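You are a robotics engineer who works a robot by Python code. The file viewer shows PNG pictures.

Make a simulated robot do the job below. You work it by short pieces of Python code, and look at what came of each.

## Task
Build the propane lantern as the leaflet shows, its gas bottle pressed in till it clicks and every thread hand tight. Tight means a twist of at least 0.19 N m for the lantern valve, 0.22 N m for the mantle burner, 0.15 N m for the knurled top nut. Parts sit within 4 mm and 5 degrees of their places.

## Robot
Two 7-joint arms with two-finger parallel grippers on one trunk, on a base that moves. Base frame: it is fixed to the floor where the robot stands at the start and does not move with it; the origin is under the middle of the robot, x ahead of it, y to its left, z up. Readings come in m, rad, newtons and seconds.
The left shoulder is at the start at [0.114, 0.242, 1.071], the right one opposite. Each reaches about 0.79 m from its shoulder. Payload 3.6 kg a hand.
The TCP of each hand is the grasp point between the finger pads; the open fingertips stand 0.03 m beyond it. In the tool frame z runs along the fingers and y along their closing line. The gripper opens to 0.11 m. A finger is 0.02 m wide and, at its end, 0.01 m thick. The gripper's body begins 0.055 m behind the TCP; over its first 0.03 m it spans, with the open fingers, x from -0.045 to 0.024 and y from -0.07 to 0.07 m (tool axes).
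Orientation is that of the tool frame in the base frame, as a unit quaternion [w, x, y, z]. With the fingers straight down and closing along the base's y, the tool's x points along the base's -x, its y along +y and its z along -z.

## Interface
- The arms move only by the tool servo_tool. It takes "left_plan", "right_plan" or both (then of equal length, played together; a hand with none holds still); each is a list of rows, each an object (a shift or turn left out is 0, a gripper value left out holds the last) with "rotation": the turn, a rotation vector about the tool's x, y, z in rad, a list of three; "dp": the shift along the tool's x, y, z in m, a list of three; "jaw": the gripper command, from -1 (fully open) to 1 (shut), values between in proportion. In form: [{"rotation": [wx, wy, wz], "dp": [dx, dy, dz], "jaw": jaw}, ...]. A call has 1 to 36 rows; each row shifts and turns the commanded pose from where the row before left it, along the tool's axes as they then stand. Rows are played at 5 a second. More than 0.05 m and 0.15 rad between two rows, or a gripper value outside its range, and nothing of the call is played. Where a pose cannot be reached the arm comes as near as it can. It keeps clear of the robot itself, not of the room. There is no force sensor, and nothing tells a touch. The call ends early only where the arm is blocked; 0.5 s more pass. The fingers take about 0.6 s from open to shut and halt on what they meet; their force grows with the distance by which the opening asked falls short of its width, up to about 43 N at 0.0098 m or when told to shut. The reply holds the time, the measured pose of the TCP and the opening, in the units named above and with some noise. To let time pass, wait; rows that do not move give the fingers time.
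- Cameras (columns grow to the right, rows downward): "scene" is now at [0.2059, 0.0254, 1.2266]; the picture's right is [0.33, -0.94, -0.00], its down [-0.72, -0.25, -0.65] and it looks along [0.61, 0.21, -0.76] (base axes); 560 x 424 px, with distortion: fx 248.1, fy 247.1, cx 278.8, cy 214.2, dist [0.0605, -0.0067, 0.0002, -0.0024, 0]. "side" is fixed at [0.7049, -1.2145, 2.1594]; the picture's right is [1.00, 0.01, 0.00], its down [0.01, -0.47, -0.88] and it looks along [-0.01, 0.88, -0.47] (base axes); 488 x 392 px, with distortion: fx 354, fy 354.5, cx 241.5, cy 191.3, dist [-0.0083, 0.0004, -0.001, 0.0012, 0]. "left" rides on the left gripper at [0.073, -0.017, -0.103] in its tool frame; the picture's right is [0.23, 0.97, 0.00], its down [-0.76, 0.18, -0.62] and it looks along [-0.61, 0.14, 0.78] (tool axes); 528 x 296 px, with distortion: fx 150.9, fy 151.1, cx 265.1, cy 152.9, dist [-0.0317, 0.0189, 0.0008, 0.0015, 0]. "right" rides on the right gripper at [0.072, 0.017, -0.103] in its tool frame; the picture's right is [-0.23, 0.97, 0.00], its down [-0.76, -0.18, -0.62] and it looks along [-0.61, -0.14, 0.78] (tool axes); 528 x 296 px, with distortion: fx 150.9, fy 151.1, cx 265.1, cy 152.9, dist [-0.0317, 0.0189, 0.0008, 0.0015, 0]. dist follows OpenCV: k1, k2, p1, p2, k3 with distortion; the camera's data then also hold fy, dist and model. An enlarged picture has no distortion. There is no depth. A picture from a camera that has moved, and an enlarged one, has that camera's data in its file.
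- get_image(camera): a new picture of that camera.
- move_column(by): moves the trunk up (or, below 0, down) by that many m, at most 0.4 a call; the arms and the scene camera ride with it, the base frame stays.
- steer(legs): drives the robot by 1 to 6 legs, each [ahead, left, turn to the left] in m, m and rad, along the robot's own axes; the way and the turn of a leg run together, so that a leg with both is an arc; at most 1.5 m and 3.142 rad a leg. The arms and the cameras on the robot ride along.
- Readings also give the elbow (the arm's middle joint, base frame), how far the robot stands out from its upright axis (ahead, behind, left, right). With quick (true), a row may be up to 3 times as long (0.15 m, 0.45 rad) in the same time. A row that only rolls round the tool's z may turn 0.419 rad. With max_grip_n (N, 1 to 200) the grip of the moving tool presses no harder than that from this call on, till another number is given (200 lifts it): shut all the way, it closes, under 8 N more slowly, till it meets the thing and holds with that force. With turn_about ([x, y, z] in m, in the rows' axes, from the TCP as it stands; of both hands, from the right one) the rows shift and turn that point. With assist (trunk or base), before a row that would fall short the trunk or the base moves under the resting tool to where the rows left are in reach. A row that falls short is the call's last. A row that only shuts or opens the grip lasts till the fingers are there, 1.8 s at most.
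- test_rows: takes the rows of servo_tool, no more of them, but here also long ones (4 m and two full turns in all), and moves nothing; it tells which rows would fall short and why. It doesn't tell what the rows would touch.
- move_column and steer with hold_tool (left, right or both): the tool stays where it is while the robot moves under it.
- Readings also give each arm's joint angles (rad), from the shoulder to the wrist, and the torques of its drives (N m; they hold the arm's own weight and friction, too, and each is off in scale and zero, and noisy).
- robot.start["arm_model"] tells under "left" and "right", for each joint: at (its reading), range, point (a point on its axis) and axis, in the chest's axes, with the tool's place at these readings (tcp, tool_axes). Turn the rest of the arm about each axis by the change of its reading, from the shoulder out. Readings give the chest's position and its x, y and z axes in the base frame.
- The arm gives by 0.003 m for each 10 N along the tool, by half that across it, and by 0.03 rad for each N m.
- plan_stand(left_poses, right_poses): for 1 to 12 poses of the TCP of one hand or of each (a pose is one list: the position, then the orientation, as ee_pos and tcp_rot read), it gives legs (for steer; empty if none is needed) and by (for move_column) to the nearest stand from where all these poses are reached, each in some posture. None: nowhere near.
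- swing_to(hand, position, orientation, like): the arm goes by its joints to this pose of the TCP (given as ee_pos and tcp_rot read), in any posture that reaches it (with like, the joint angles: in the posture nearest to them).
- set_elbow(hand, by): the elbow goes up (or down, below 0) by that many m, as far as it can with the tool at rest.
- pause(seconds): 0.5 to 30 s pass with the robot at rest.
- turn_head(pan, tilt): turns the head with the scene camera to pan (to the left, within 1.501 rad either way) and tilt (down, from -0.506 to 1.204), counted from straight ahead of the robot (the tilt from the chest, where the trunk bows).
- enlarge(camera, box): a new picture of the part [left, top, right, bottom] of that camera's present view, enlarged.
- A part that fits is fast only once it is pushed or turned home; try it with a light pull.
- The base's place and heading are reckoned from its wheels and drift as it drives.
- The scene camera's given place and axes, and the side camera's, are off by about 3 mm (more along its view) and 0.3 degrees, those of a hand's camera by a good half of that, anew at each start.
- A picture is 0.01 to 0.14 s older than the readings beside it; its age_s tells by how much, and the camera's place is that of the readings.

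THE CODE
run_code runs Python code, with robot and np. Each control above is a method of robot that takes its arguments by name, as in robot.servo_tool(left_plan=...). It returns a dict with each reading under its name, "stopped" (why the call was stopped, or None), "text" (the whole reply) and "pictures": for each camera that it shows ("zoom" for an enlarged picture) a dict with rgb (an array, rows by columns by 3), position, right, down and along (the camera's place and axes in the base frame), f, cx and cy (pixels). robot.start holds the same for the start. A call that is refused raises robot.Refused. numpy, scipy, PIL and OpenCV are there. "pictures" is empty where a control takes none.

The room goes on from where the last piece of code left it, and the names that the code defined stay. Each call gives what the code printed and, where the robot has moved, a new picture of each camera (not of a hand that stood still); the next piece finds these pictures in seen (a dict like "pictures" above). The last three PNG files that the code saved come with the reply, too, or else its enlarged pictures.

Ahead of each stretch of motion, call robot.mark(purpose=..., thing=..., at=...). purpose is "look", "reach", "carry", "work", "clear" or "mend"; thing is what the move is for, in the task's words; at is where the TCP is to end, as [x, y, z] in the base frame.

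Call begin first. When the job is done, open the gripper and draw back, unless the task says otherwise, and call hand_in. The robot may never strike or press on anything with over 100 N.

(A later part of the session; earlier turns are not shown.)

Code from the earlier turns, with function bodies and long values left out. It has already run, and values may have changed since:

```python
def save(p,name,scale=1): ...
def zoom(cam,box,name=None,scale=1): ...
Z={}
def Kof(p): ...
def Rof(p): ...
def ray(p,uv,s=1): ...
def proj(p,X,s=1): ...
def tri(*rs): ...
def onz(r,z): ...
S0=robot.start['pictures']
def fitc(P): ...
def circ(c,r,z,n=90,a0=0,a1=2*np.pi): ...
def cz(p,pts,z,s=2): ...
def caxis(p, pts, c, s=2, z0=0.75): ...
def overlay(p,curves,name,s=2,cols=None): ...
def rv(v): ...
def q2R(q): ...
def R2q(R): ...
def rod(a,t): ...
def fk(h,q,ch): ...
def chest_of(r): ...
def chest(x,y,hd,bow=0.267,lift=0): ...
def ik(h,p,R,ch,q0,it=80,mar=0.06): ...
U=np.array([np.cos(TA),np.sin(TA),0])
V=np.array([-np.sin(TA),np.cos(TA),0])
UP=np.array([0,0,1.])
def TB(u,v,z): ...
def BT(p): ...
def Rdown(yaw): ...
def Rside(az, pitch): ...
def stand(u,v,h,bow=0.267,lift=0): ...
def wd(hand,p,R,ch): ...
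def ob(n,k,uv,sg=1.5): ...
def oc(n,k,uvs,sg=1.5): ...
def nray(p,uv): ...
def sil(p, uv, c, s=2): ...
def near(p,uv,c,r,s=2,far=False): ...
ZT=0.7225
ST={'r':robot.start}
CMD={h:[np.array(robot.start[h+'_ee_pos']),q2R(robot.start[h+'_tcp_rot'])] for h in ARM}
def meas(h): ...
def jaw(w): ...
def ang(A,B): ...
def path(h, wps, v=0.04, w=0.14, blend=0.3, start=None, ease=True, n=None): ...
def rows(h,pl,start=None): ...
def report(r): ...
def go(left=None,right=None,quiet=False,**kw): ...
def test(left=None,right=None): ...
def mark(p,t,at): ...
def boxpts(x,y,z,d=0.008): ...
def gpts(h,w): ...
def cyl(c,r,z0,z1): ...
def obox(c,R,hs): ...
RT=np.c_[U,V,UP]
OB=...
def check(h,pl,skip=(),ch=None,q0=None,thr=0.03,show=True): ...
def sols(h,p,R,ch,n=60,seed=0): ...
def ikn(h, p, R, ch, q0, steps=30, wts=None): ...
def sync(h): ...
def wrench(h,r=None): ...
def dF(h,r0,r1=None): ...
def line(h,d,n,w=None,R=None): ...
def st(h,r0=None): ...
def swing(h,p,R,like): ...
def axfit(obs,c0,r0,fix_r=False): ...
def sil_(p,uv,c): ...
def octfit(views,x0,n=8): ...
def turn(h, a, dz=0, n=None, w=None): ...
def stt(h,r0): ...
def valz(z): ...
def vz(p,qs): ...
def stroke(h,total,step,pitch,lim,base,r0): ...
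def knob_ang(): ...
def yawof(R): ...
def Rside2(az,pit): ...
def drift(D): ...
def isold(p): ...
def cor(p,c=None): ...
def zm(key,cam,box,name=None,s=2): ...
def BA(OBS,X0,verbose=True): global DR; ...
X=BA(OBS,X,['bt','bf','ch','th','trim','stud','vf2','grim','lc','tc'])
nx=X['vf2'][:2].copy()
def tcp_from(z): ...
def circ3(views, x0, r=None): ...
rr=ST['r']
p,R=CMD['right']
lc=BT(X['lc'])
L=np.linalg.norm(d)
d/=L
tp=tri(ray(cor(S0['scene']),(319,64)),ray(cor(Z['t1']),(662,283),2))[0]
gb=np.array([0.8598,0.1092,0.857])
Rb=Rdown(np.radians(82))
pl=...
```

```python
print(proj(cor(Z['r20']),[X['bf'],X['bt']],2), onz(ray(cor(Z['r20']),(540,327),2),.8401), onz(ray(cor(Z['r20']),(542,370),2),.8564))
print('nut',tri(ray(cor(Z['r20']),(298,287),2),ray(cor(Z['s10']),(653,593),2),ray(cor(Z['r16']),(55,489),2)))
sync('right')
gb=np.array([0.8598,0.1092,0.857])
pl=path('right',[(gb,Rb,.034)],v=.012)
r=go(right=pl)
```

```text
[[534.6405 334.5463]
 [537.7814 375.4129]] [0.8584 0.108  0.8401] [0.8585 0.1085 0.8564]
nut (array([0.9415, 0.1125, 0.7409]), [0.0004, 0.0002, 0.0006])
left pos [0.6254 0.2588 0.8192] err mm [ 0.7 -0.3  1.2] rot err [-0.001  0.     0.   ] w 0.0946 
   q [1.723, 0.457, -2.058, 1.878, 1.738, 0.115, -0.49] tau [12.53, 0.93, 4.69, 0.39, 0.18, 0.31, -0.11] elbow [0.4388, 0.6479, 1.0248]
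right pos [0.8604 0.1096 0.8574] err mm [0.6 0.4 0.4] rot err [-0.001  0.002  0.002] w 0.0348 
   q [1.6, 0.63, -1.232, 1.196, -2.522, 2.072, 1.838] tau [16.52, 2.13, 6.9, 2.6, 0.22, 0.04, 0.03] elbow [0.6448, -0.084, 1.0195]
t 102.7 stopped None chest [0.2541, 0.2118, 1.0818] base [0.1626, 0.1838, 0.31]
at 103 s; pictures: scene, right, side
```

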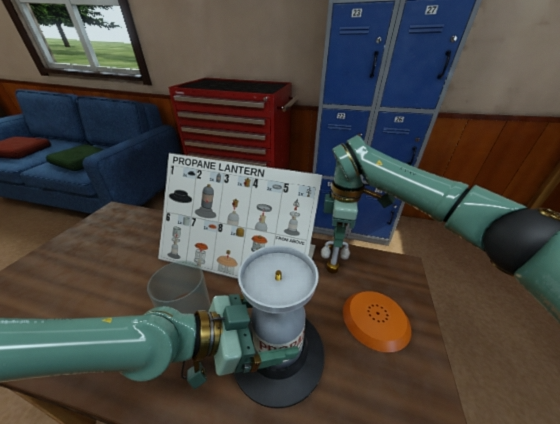

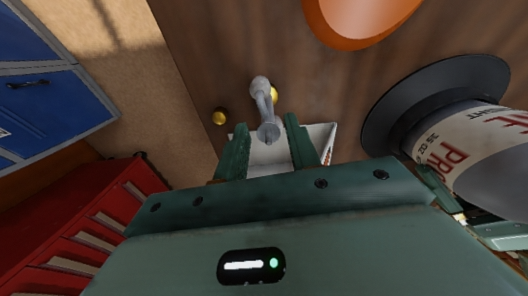

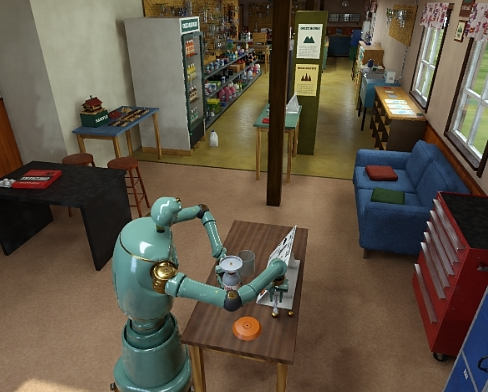

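```python
zm('r21','right',[225,100,315,151],'a.png'); zm('s11','side',[264,284,290,308],'b.png'); zm('c24','scene',[318,215,360,275],'c.png')
p,R=meas('right'); w=ST['r']['right_gripper_width']/2
tips=np.array([[.01,-w,.03],[-.01,-w,.03],[.01,w,.03],[-.01,w,.03]])
print(proj(cor(Z['r21']),np.r_[tips@R.T+p,[p+R[:,2]*.0173]],2)); print(proj(cor(Z['s11']),np.r_[tips@R.T+p,[p+R[:,2]*.0173]],2))
```

```text
[[269.3164 263.9256]
 [335.352  460.4329]
 [685.5005 175.1959]
 [720.3138 385.2419]
 [502.0656 405.4318]]
[[549.9834 596.9394]
 [557.0329 507.7119]
 [337.6056 573.2033]
 [346.6939 484.4358]
 [451.1462 483.2903]]
at 103 s; pictures: a.png, b.png, c.png
```

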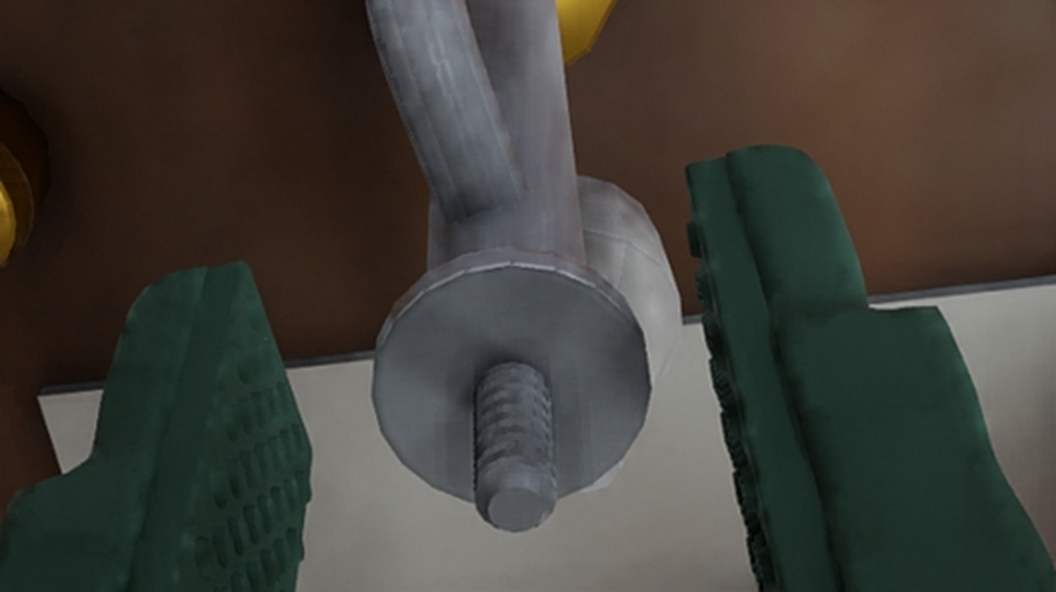

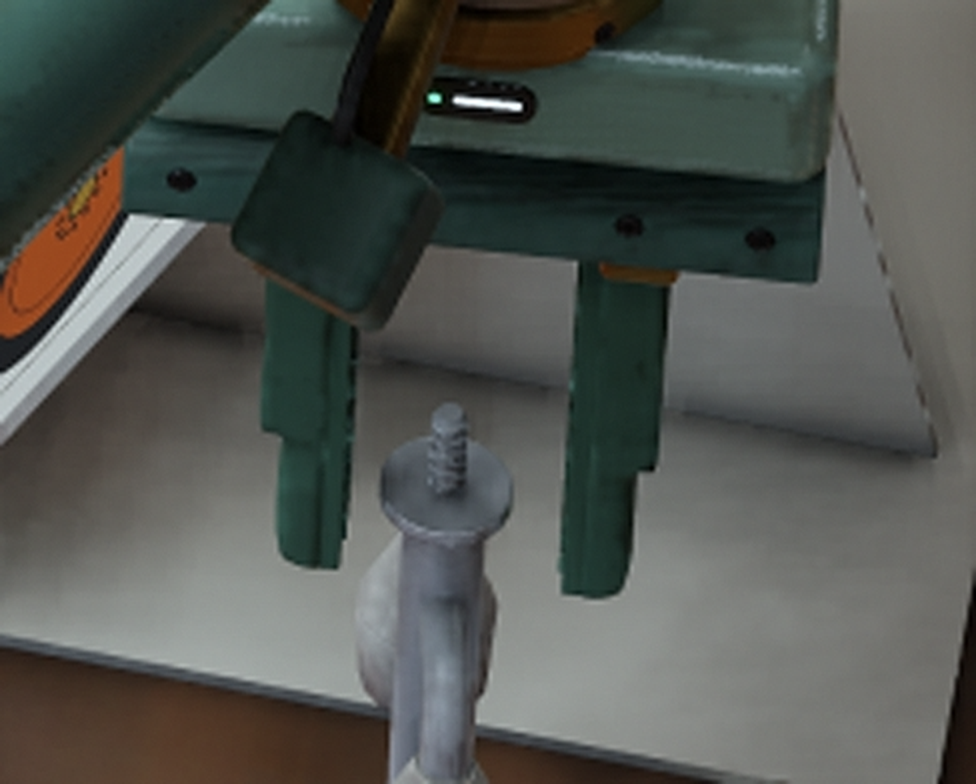

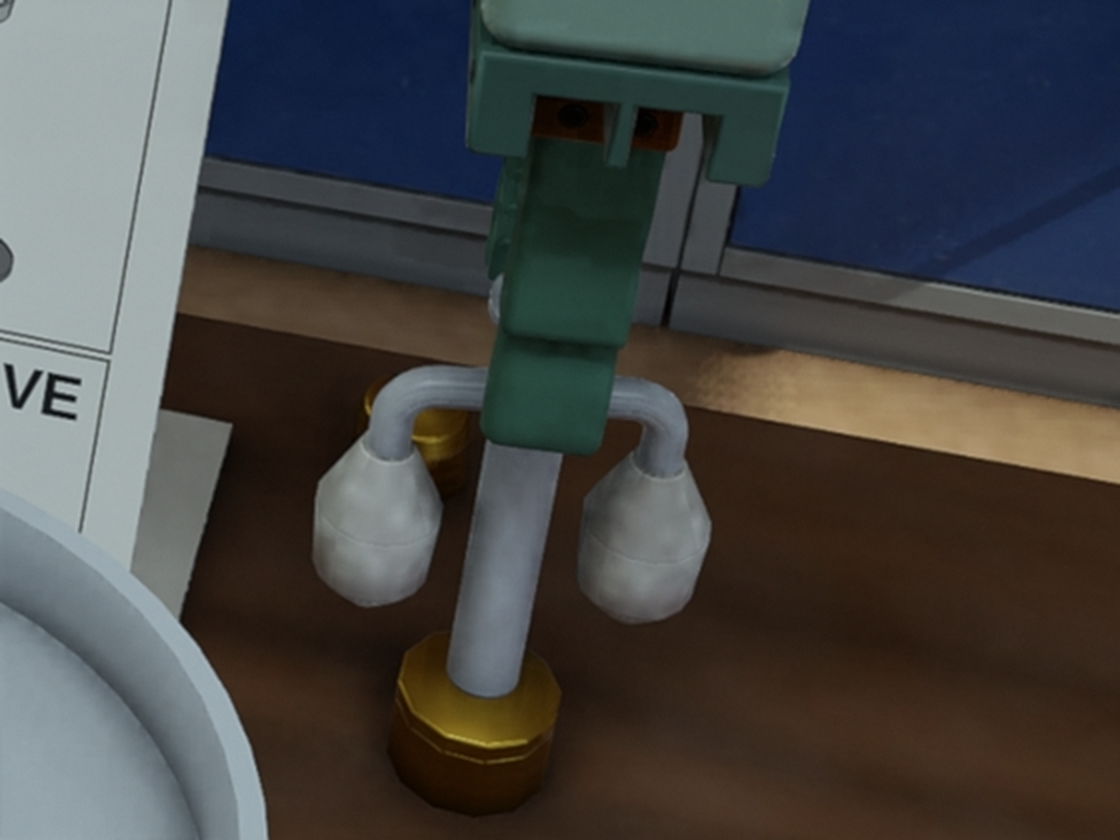

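```python
FIX=[]
w=ST['r']['right_gripper_width']/2+.0009
for t,uv in [([.01,-w,.03],(247,261)),([-.01,-w,.03],(311,455)),([.01,w,.03],(686,166))]: FIX.append((Z['r21'],np.array(t)@R.T+p,np.array(uv,float)))
pb=CMD['right'][0]+Rb@np.array([.0007,.0018,0])
r=go(right=[(pb,Rb,.030),(pb,Rb,.030),(pb,Rb,0.0)])
zm('r22','right',[215,62,325,160],'a.png')
```

```text
left pos [0.6254 0.2588 0.8192] err mm [ 0.7 -0.3  1.2] rot err [-0.001  0.     0.   ] w 0.0946 
   q [1.723, 0.457, -2.058, 1.878, 1.737, 0.115, -0.489] tau [12.59, 0.94, 4.91, 0.5, 0.08, 0.11, 0.03] elbow [0.4388, 0.6479, 1.0248]
right pos [0.8582 0.1091 0.8565] err mm [ 0.3  0.3 -0.5] rot err [ 0.002 -0.006  0.002] w 0.0208 
   q [1.593, 0.641, -1.227, 1.223, -2.525, 2.068, 1.855] tau [16.37, 1.37, 6.74, 1.89, 0.18, 0.08, -0.04] elbow [0.6436, -0.0886, 1.0194]
t 103.7 stopped None chest [0.254, 0.2119, 1.0818] base [0.1626, 0.1838, 0.31]
at 104 s; pictures: scene, right, side, a.png
```

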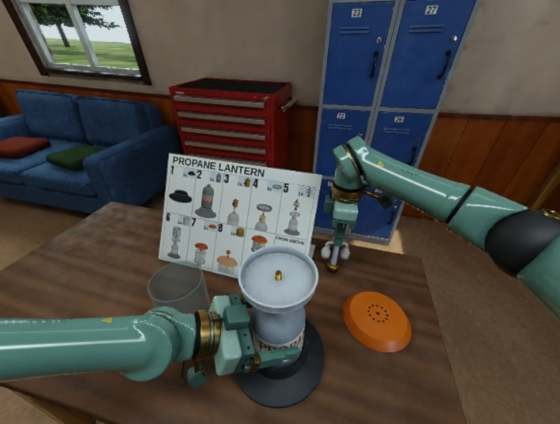

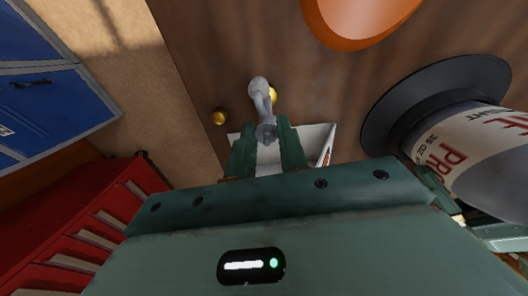

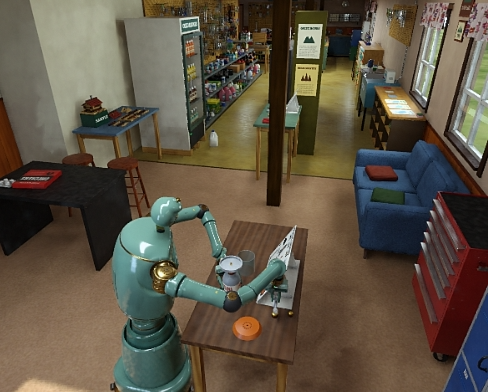

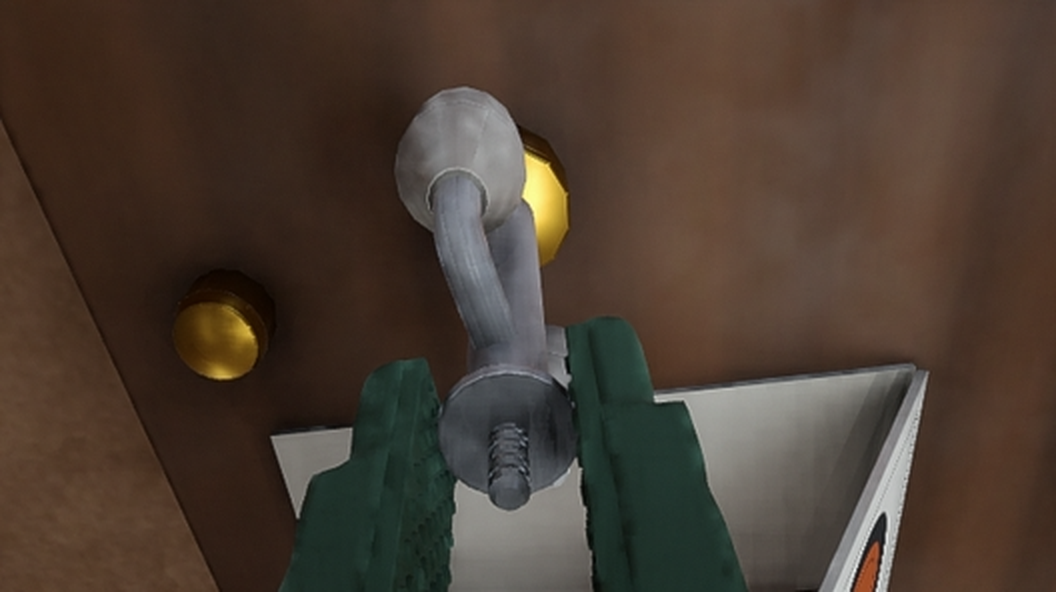

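```python
def ypath(h,wps,v=.03,w=.28,start=None):
    # waypoints (pos, yaw in degrees, opening): splits long turns
    p0,R0=start[:2] if start else CMD[h]; y0=wps[0]; out=[]; pp=np.array(p0)
    for p,y,wd_ in wps[1:]:
        n=max(1,int(np.ceil(abs(y-y0)/90)))
        for i in range(n): out.append((pp+(np.array(p)-pp)*(i+1)/n,Rdown(np.radians(y0+(y-y0)*(i+1)/n)),wd_))
        pp=np.array(p); y0=y
    return path(h,out,v=v,w=w,start=start)
hb=np.r_[0.6305,0.2455,0.9574+.1345+.012]
pl=ypath('right',[82,(pb+[-.008,-.018,.04],82,0),(np.array([.80,.04,.99]),130,0),(np.array([.70,.13,1.115]),270,0),(hb+[0,0,.012],380,0),(hb,382,0)])
Q=check('right',pl,skip=['burnertop','burner'],thr=.04); print(np.round(np.array(Q)[::4],2))
G=np.concatenate([circ([0,0],.037,.09,16),circ([0,0],.037,.04,16),circ([0,0],.015,.1345,12)])
print({o:round(min(f(G@R_.T+p_).min() for p_,R_,_ in pl),3) for o,f in OB.items() if o in('leaflet','tray','stud','cap','bottle')})
def trows(h,pl,**kw): print(len(pl),robot.test_rows(**{h+'_plan':rows(h,pl)},**kw)['text'])
e=pl[-1]; trows('right',pl+[(e[0]-[0,0,.024],e[1]@rv([0,0,.7*i]),0) for i in range(0,9)])
```

```text
right 24 rows; ik err 0.0002 q end [ 2.43  0.44 -1.61  1.69 -1.74  2.12 -2.66] elbow [ 0.6119 -0.0378  1.2372] 
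  near: {('body', 'leaflet'): (0.0167, 0)}
[[ 1.62  0.65 -1.24  1.23 -2.52  2.1   1.84]
 [ 1.85  0.86 -1.35  1.48 -2.4   2.26  1.3 ]
 [ 2.11  0.9  -1.51  1.62 -2.24  2.32  0.41]
 [ 2.32  0.81 -1.61  1.68 -2.06  2.34 -0.52]
 [ 2.45  0.68 -1.65  1.68 -1.89  2.29 -1.43]
 [ 2.45  0.51 -1.62  1.68 -1.77  2.19 -2.28]]
{'cap': np.float64(0.059), 'tray': np.float64(0.012), 'leaflet': np.float64(0.043), 'bottle': np.float64(0.084), 'stud': np.float64(0.015)}
33 every row is in reach
at 104 s; pictures: scene, side
```

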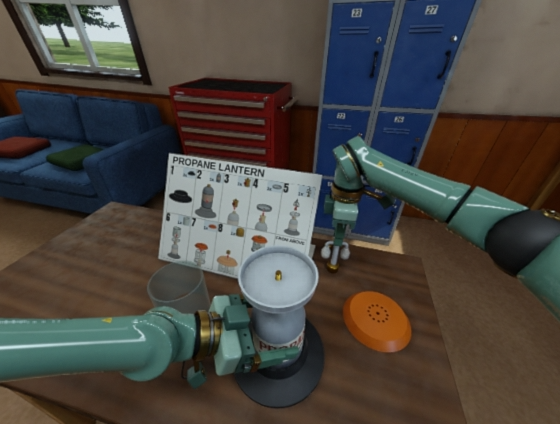

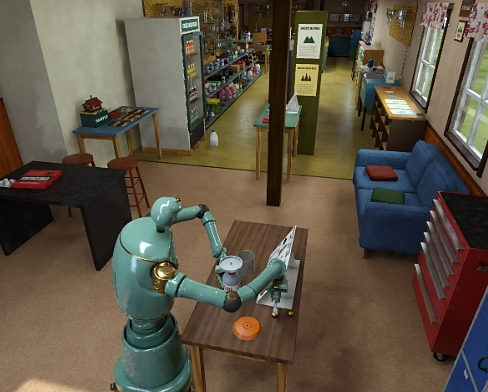

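```python
mark('carry','mantle burner',hb-[0,0,.022])
r=go(right=pl,quick=True); print([l for l in r['text'].split('\n') if 'allow' in l])
zm('r23','right',[215,52,325,150],'a.png'); zm('c25','scene',[240,170,325,300],'b.png'); zm('s12','side',[212,228,254,278],'c.png')
```

```text
left pos [0.6255 0.2588 0.8192] err mm [ 0.8 -0.3  1.2] rot err [0.001 0.    0.002] w 0.0946 
   q [1.721, 0.459, -2.056, 1.878, 1.735, 0.112, -0.487] tau [12.94, 0.87, 5.38, 0.48, 0.0, 0.09, 0.04] elbow [0.4352, 0.6469, 1.0264]
right pos [0.629  0.2448 1.1024] err mm [-1.5 -0.7 -1.5] rot err [ 0.005 -0.005 -0.002] w 0.0208 
   q [2.435, 0.449, -1.62, 1.709, -1.726, 2.094, -2.641] tau [12.88, 0.66, 6.41, -3.11, 0.24, 0.16, 0.03] elbow [0.6128, -0.0403, 1.2351]
t 109.1 stopped None chest [0.2541, 0.212, 1.0818] base [0.1626, 0.1838, 0.31]
["right joints allow a turn about the tool's z of: [5.934, -0.349]"]
at 109 s; pictures: scene, right, side, a.png, b.png, c.png
```

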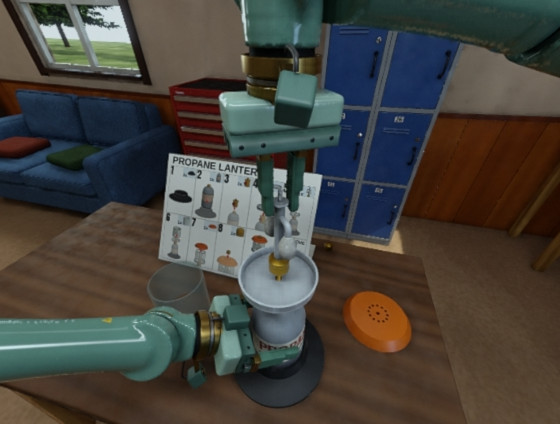

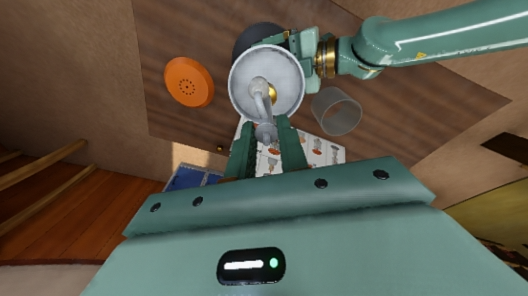

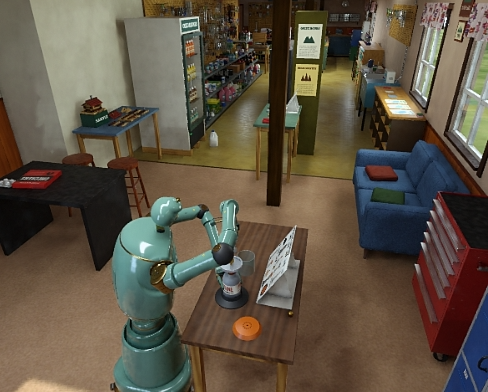

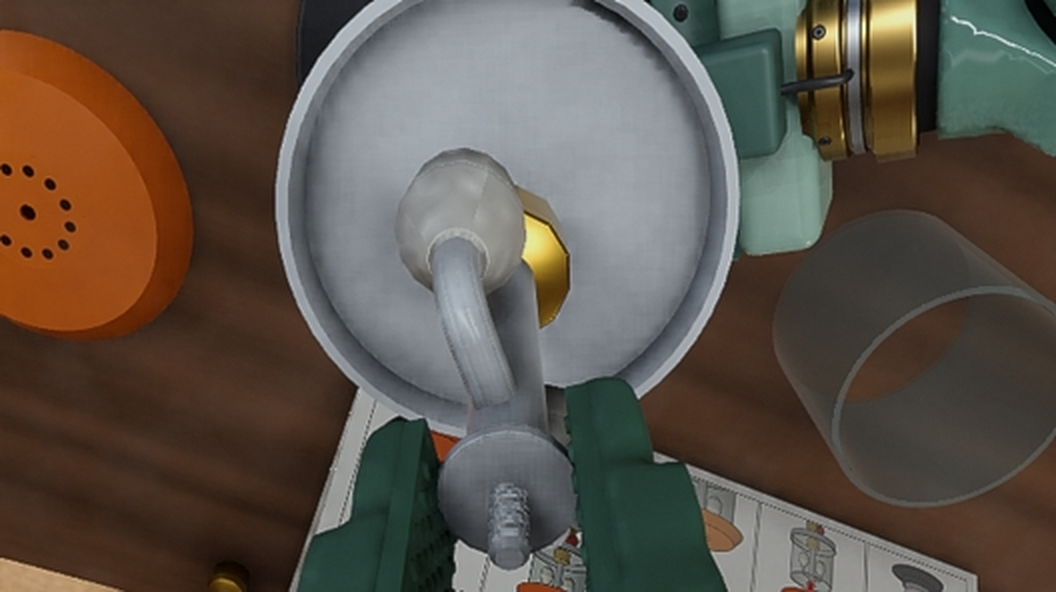

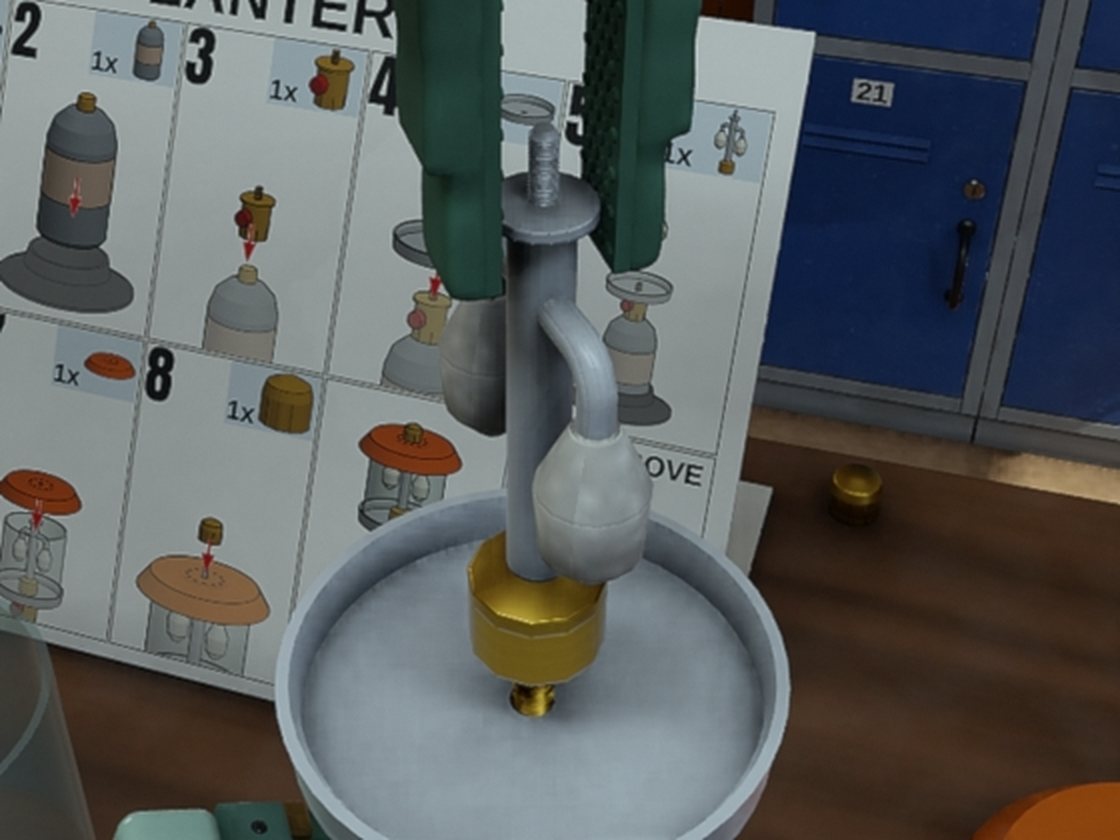

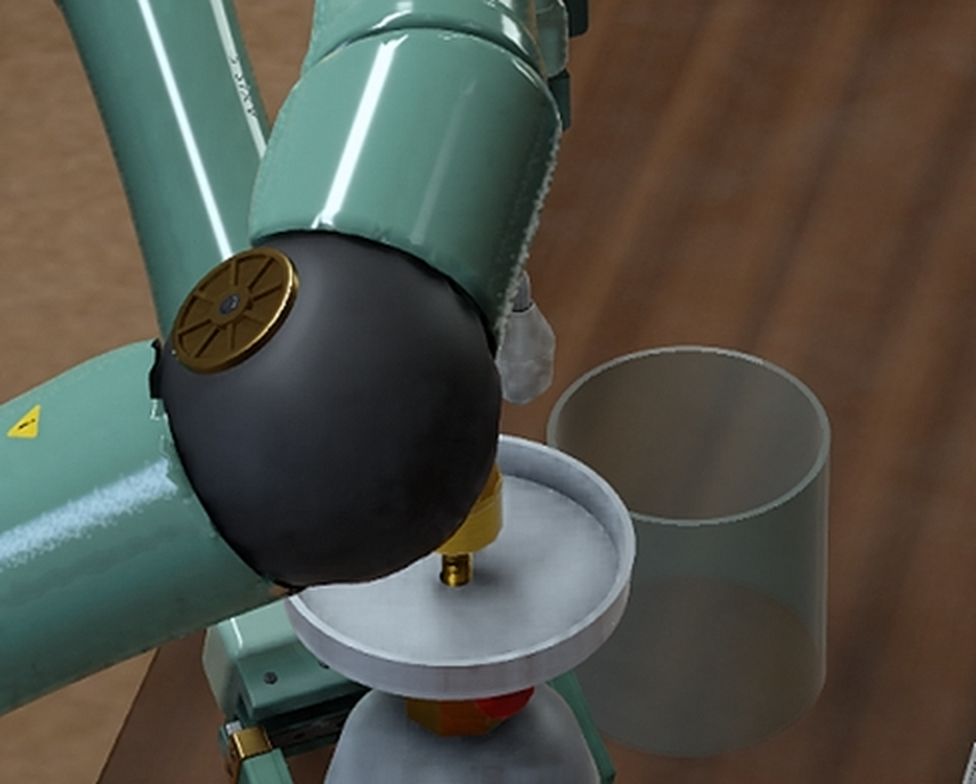

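```python
zm('c26','scene',[260,250,298,286],'a.png'); zm('s13','side',[222,254,242,270],'b.png')
```

```text
at 109 s; pictures: a.png, b.png
```

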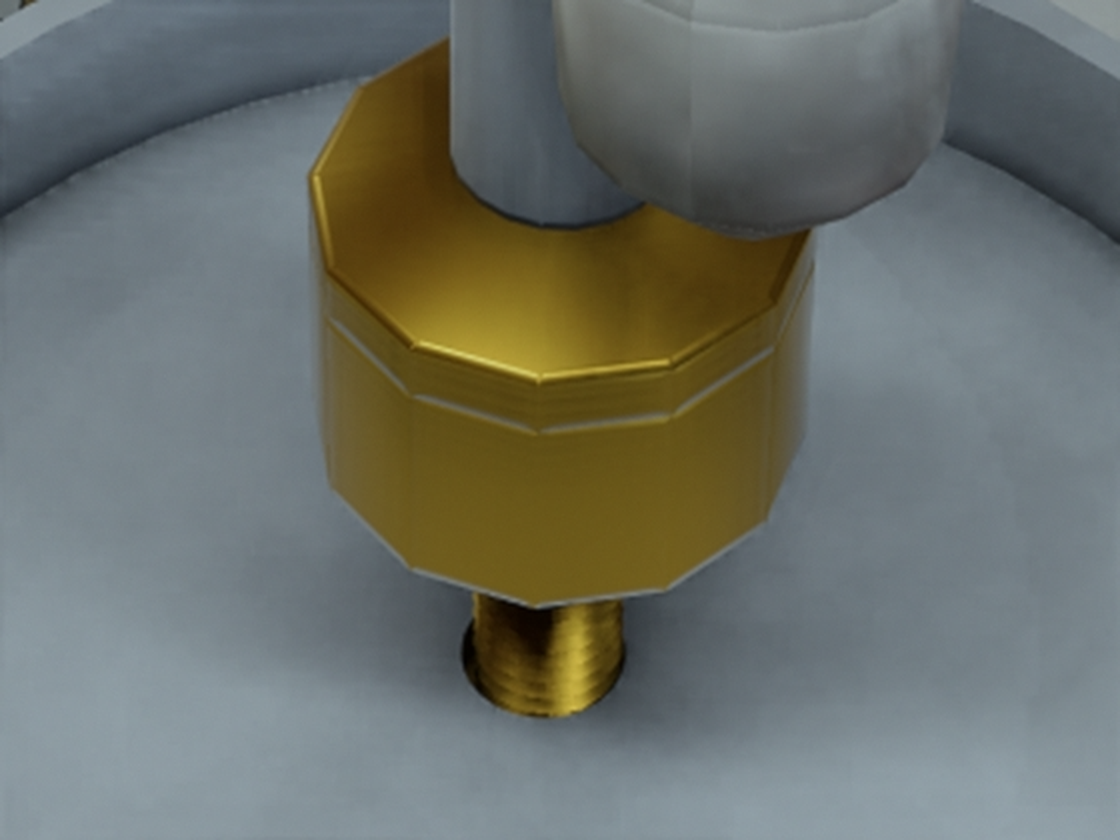

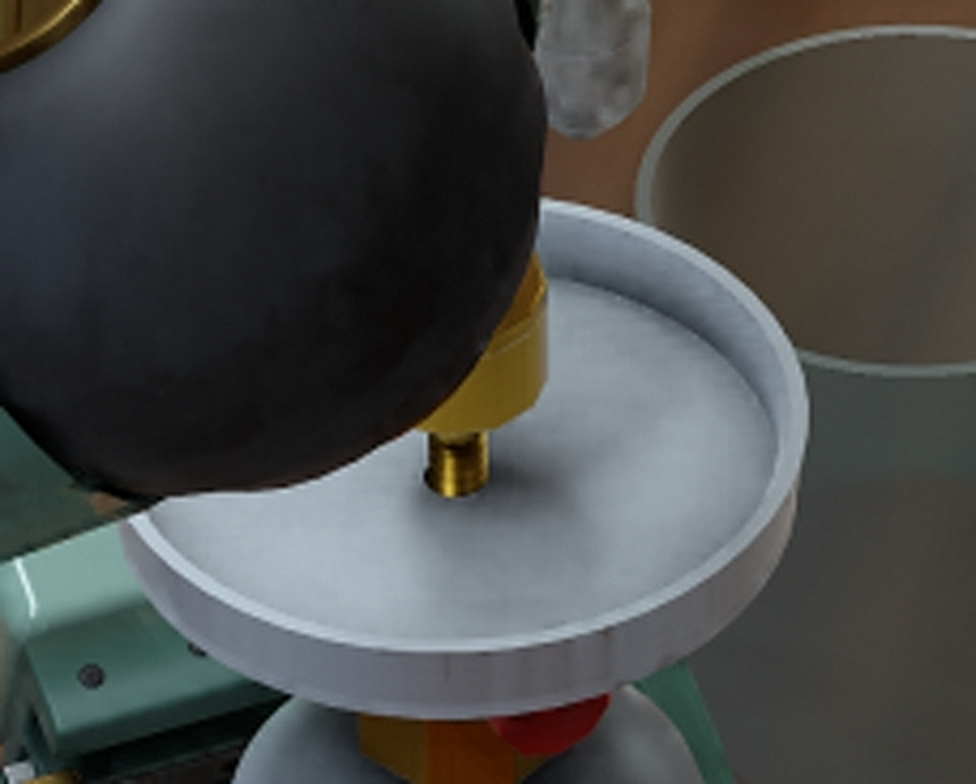

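```python
sx,res=axfit([(Z['c26'],q) for q in [(473,605),(475,650),(623,605),(622,650)]]+[(Z['s13'],q) for q in [(427,440),(427,475),(489,440),(489,475)]],nx,.005); print('stud',sx,res)
pts=[(331,487),(411,569),(537,606),(667,590),(766,520),(805,437)]
for z in [.965,.967,.969]:
    c,rr_,e=cz(cor(Z['c26']),pts,z); print(z,c,rr_,e,'side edge',sil(Z['s13'],(548,370),c),near(Z['s13'],(466,433),c,rr_))
print('tray floor',near(Z['c26'],(545,716),sx,.0055))
```

```text
stud [0.6304 0.2454 0.0051] [-0.12 -0.23 -0.17 -0.19  0.12  0.25  0.23  0.12]
0.965 [0.6322 0.2448] 0.01589066724420046 6.310284473162202e-05 side edge [0.0138 0.9684] [0.6327 0.2289 0.9683]
0.967 [0.6304 0.2447] 0.015779476972746554 6.266130113077716e-05 side edge [0.0156 0.9684] [0.6327 0.2291 0.9681]
0.969 [0.6286 0.2446] 0.015668286701287497 6.221975752995848e-05 side edge [0.0174 0.9684] [0.6327 0.2295 0.9678]
tray floor [0.6249 0.2453 0.9442]
at 109 s; pictures: none, as the robot has not moved
```

```python
rr=ST['r']
go(right=line('right',[.0002,.0007,-.008],2)+[(CMD['right'][0]+[.0002,.0007,-.0115],CMD['right'][1],0.0)],quiet=True); st('right',rr)
for i in range(4):
    if dF('right',rr)[2]<-4: break
    go(right=line('right',[0,0,-.0028],1),quiet=True); st('right',rr)
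zm('c26','scene',[260,250,298,286],'a.png'); zm('r23','right',[215,52,325,150],'b.png')
```

```text
cmd z 1.0924 pos [0.6295 0.2461 1.0901] err [-1.2 -0.1 -2.3] rot [ 0.005 -0.007 -0.004] w 0.0208 F [ 0.3 -1.1  1.5] [13.55, 1.69, 6.67, -2.62, 0.25, 0.12, -0.02] None
cmd z 1.0896 pos [0.6305 0.2463 1.0899] err [-0.2  0.1  0.3] rot [ 0.005 -0.005 -0.004] w 0.0208 F [-0.2  0.9  0.8] [13.04, 0.86, 7.15, -2.48, 0.22, -0.02, 0.0] None
cmd z 1.0868 pos [0.6303 0.2465 1.0856] err [-0.4  0.3 -1.2] rot [ 0.003 -0.006 -0.002] w 0.0208 F [-0.2 -0.2  1.9] [13.16, 1.76, 7.48, -2.62, 0.35, 0.02, -0.09] None
cmd z 1.0840 pos [0.6301 0.2462 1.0854] err [-0.6  0.   1.4] rot [ 0.005 -0.007 -0.002] w 0.0208 F [-1.4 -1.8 -2.9] [12.01, 0.71, 5.8, -1.43, 0.44, 0.49, -0.02] None
cmd z 1.0812 pos [0.6301 0.2463 1.0854] err [-0.6  0.1  4.2] rot [ 0.005 -0.007 -0.004] w 0.0208 F [ -0.6   0.6 -10.1] [9.1, 0.47, 4.29, -0.67, 0.42, -0.04, 0.01] None
at 112 s; pictures: scene, right, side, a.png, b.png
```

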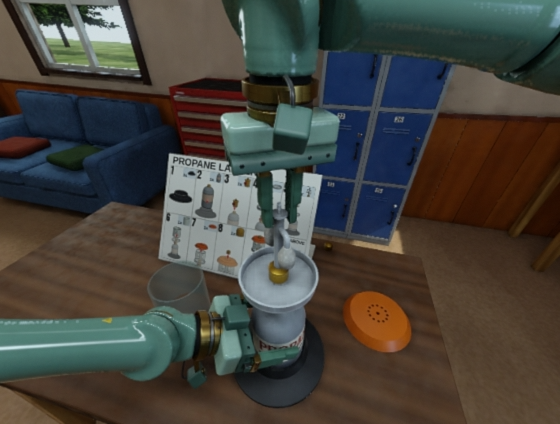

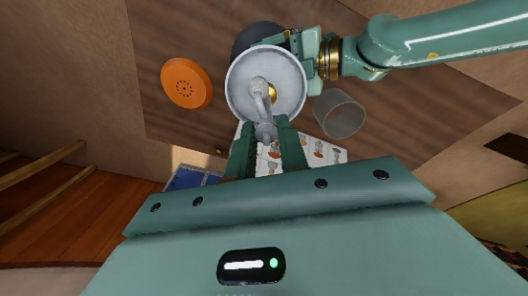

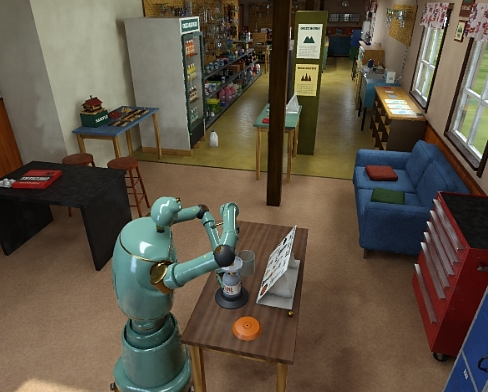

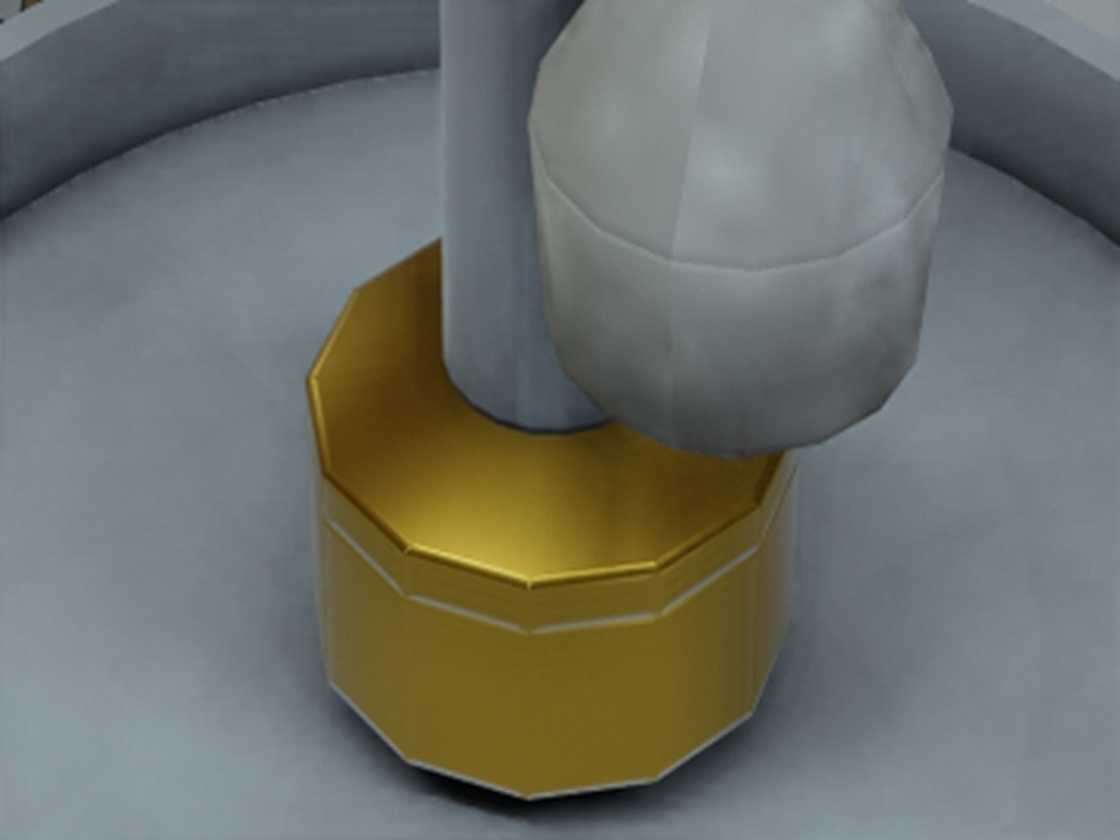

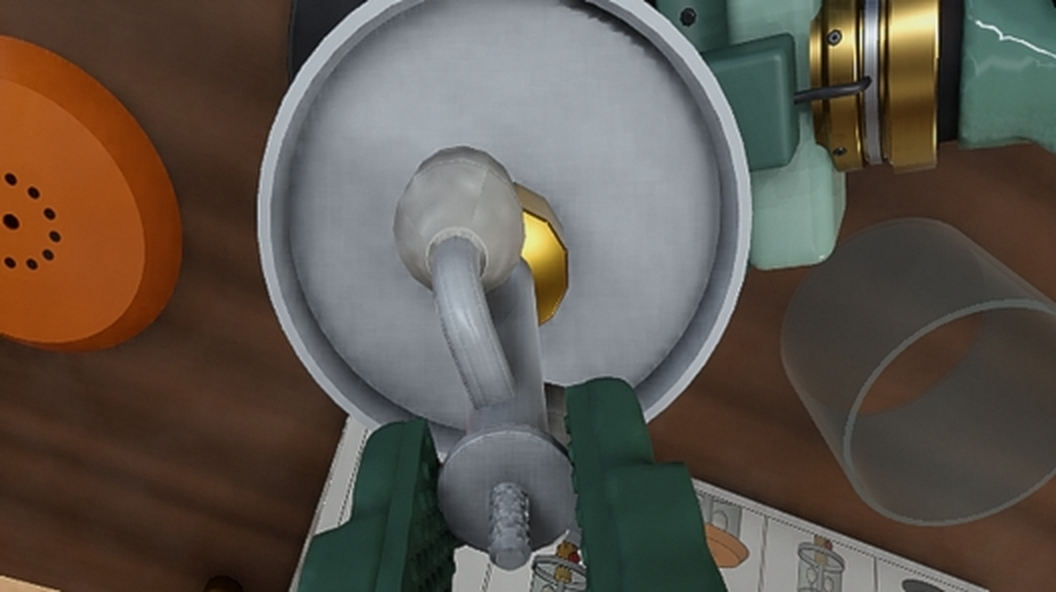

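```python
p,R=CMD['right']; R2=rv([-.005,.006,0])@R
mark('work','mantle burner',p-[0,0,.002])
go(right=[(p+[.0004,-.0006,.002],R2,0.0)],quiet=True,max_grip_n=22); stt('right',rr)
CMD['right'][1]=Rdown(np.radians(yawof(R2)))  # measured and commanded axes now agree
def bz(key='c26'):
    return zm(key,'scene',[260,252,298,288],'a.png')
d=stroke('right',5.6,1.87,0.0015,0.18,0.0,rr)
bz(); zm('r23','right',[215,52,325,150],'b.png')
```

```text
z 1.0854 err [-0.6  0.6  2.2] rot [ 0.009 -0.007 -0.006] w 0.0212 q7 -2.602 tau7 -0.06 F [ 0.4 -2.2 -5.9] None
z 1.0854 err [1.  0.5 2.6] rot [ 0.004  0.002 -0.001] w 0.0212 q7 -0.768 tau7 0.11 F [ 1.1 -1.8 -4. ] None
z 1.0849 err [0.9 0.2 2.6] rot [-0.    -0.002  0.002] w 0.0212 q7 1.021 tau7 0.1 F [ 0.2 -1.3 -4.5] None
z 1.0844 err [-0.3  0.2  2.5] rot [-0.001  0.002  0.001] w 0.0212 q7 2.782 tau7 -0.05 F [-0.5 -1.7 -4.5] None
turned 5.6 ["right joints allow a turn about the tool's z of: [0.349, -5.934]"]
at 118 s; pictures: scene, right, side, a.png, b.png
```

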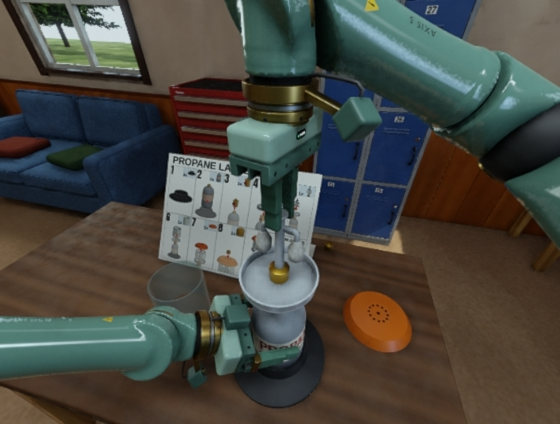

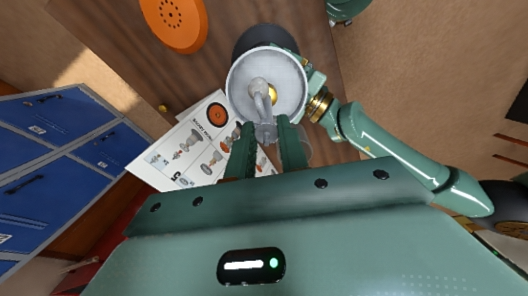

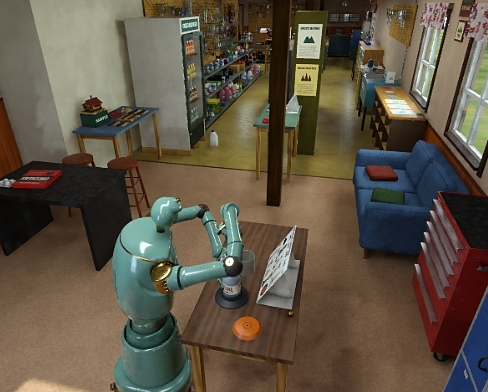

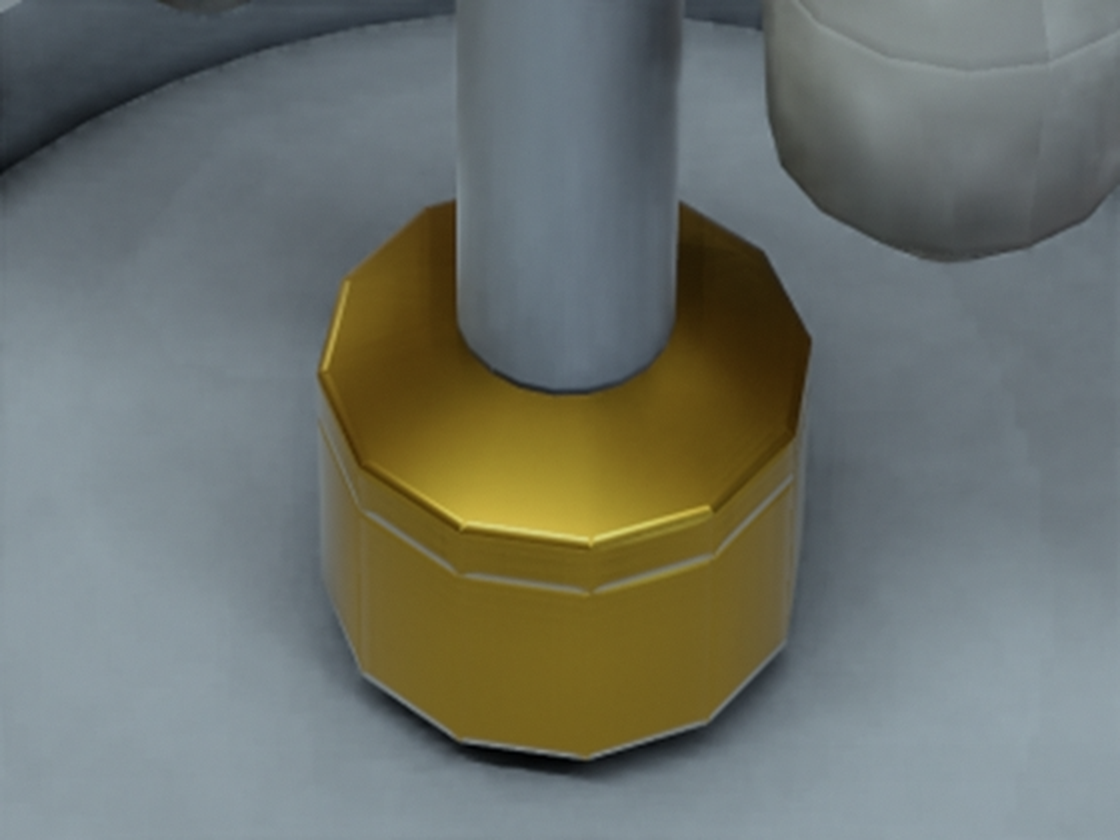

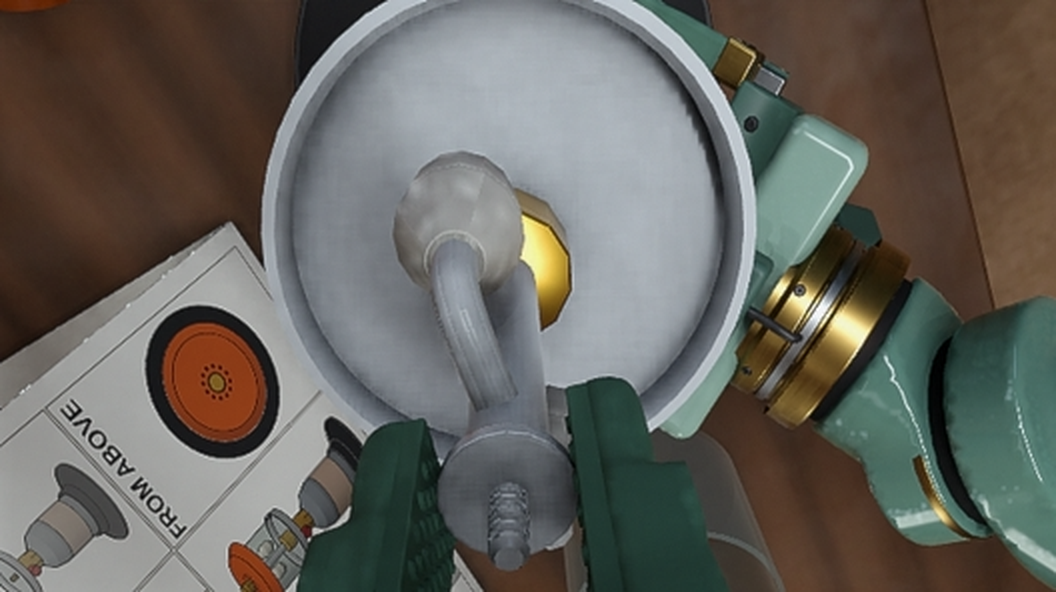

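```python
def bzz(uv): return near(Z['c26'],uv,sx,.0158)[2]
print(bzz((588,758)))
def rewind(h,a,wopen,dz,n=14):
    p,R=CMD[h]; p2=p+[0,0,dz]
    pl=[(p+[0,0,dz*.6],R,wopen),(p2,R,wopen)]+[(p2,R@rv([0,0,-a*(i+1)/n]),wopen) for i in range(n)]
    return pl
pl=rewind('right',5.6,0.040,0.004)
go(right=pl,quiet=True); stt('right',rr)
bz(); zm('r23','right',[215,52,325,150],'b.png')
```

```text
0.9475
z 1.0851 err [-0.6 -0.4 -0.8] rot [-0.005  0.003  0.008] w 0.0402 q7 -2.611 tau7 -0.01 F [ 0.8 -0.3 -0.3] None
at 121 s; pictures: scene, right, side, a.png, b.png
```

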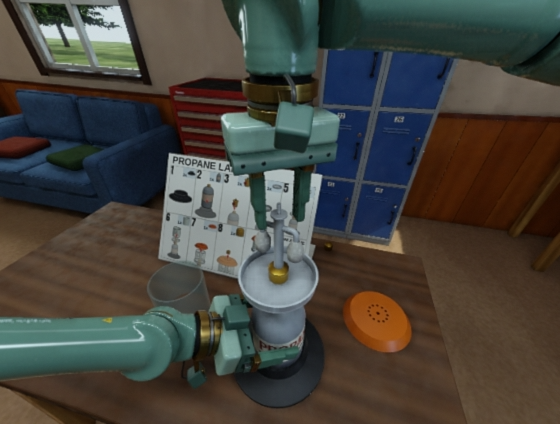

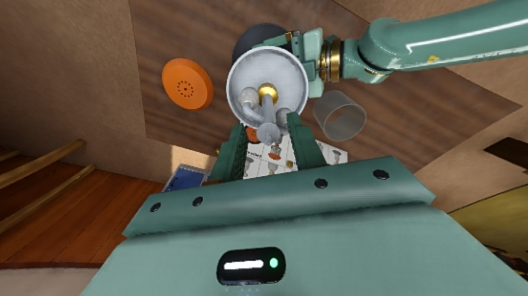

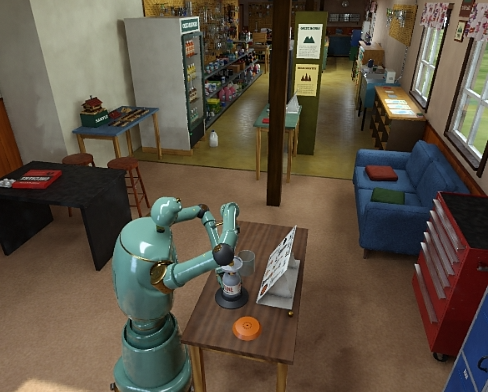

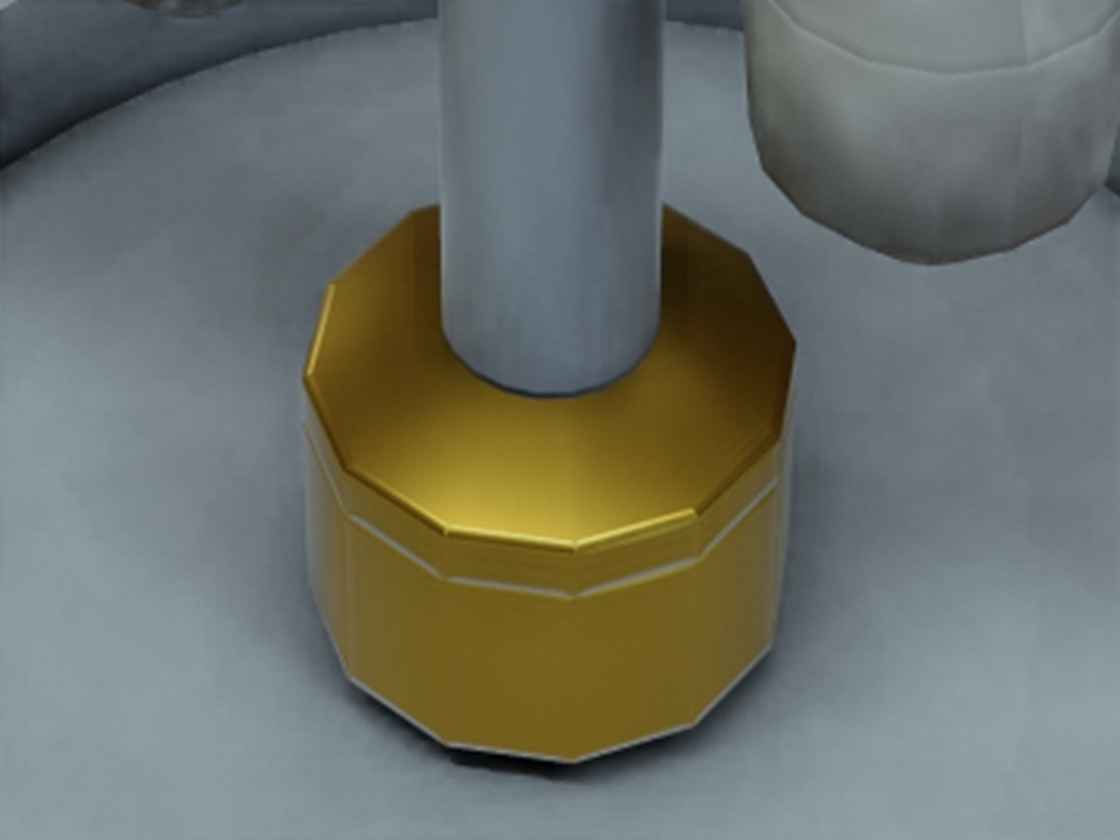

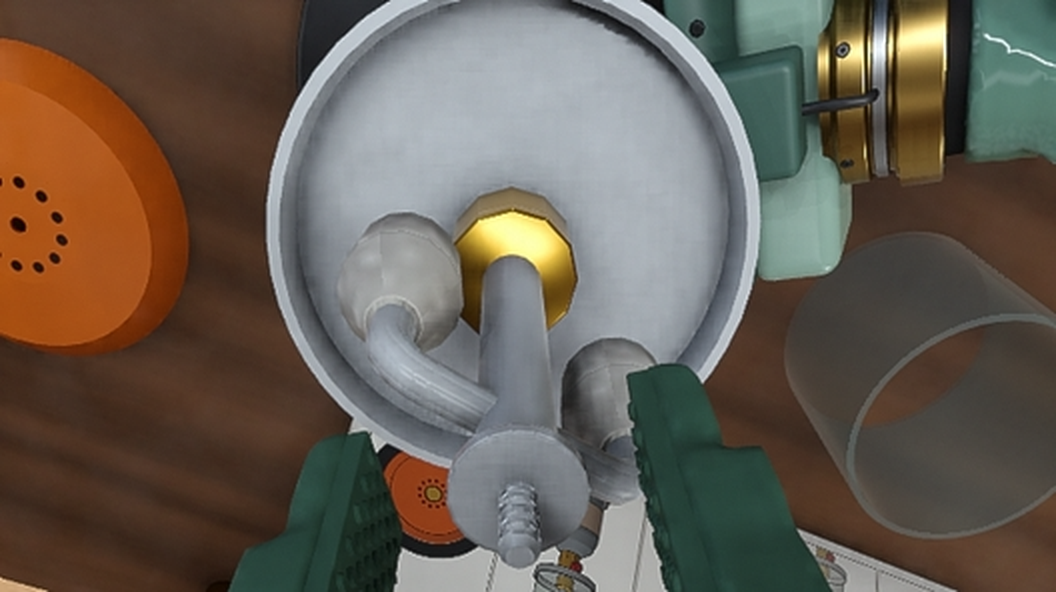

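```python
p,R=CMD['right']; p=p+R@np.array([0,.0011,0])
go(right=[(p,R,0.030),(p,R,0.0)],quiet=True); rr=ST['r']; stt('right',rr)
d=stroke('right',5.7,1.9,0.0015,0.18,0.0,rr)
bz(); zm('r23','right',[215,52,325,150],'b.png')
```

```text
z 1.0839 err [-0.6 -0.2 -2. ] rot [-0.003  0.006  0.003] w 0.0212 q7 -2.608 tau7 0.0 F [0. 0. 0.] None
z 1.0835 err [-0.6  0.3 -1.9] rot [-0.002  0.004 -0.001] w 0.0212 q7 -0.719 tau7 -0.08 F [-2.9 -0.7  1.5] None
z 1.0833 err [ 0.1 -0.6 -1.7] rot [0.    0.    0.002] w 0.0212 q7 1.143 tau7 -0.03 F [-3.3 -1.3 -1.7] None
z 1.0829 err [ 0.  -1.  -1.6] rot [-0.002  0.004  0.002] w 0.0212 q7 2.904 tau7 -0.09 F [-1.4 -0.   1.7] None
turned 5.7 ["right joints allow a turn about the tool's z of: [0.349, -6.109]"]
at 127 s; pictures: scene, right, side, a.png, b.png
```

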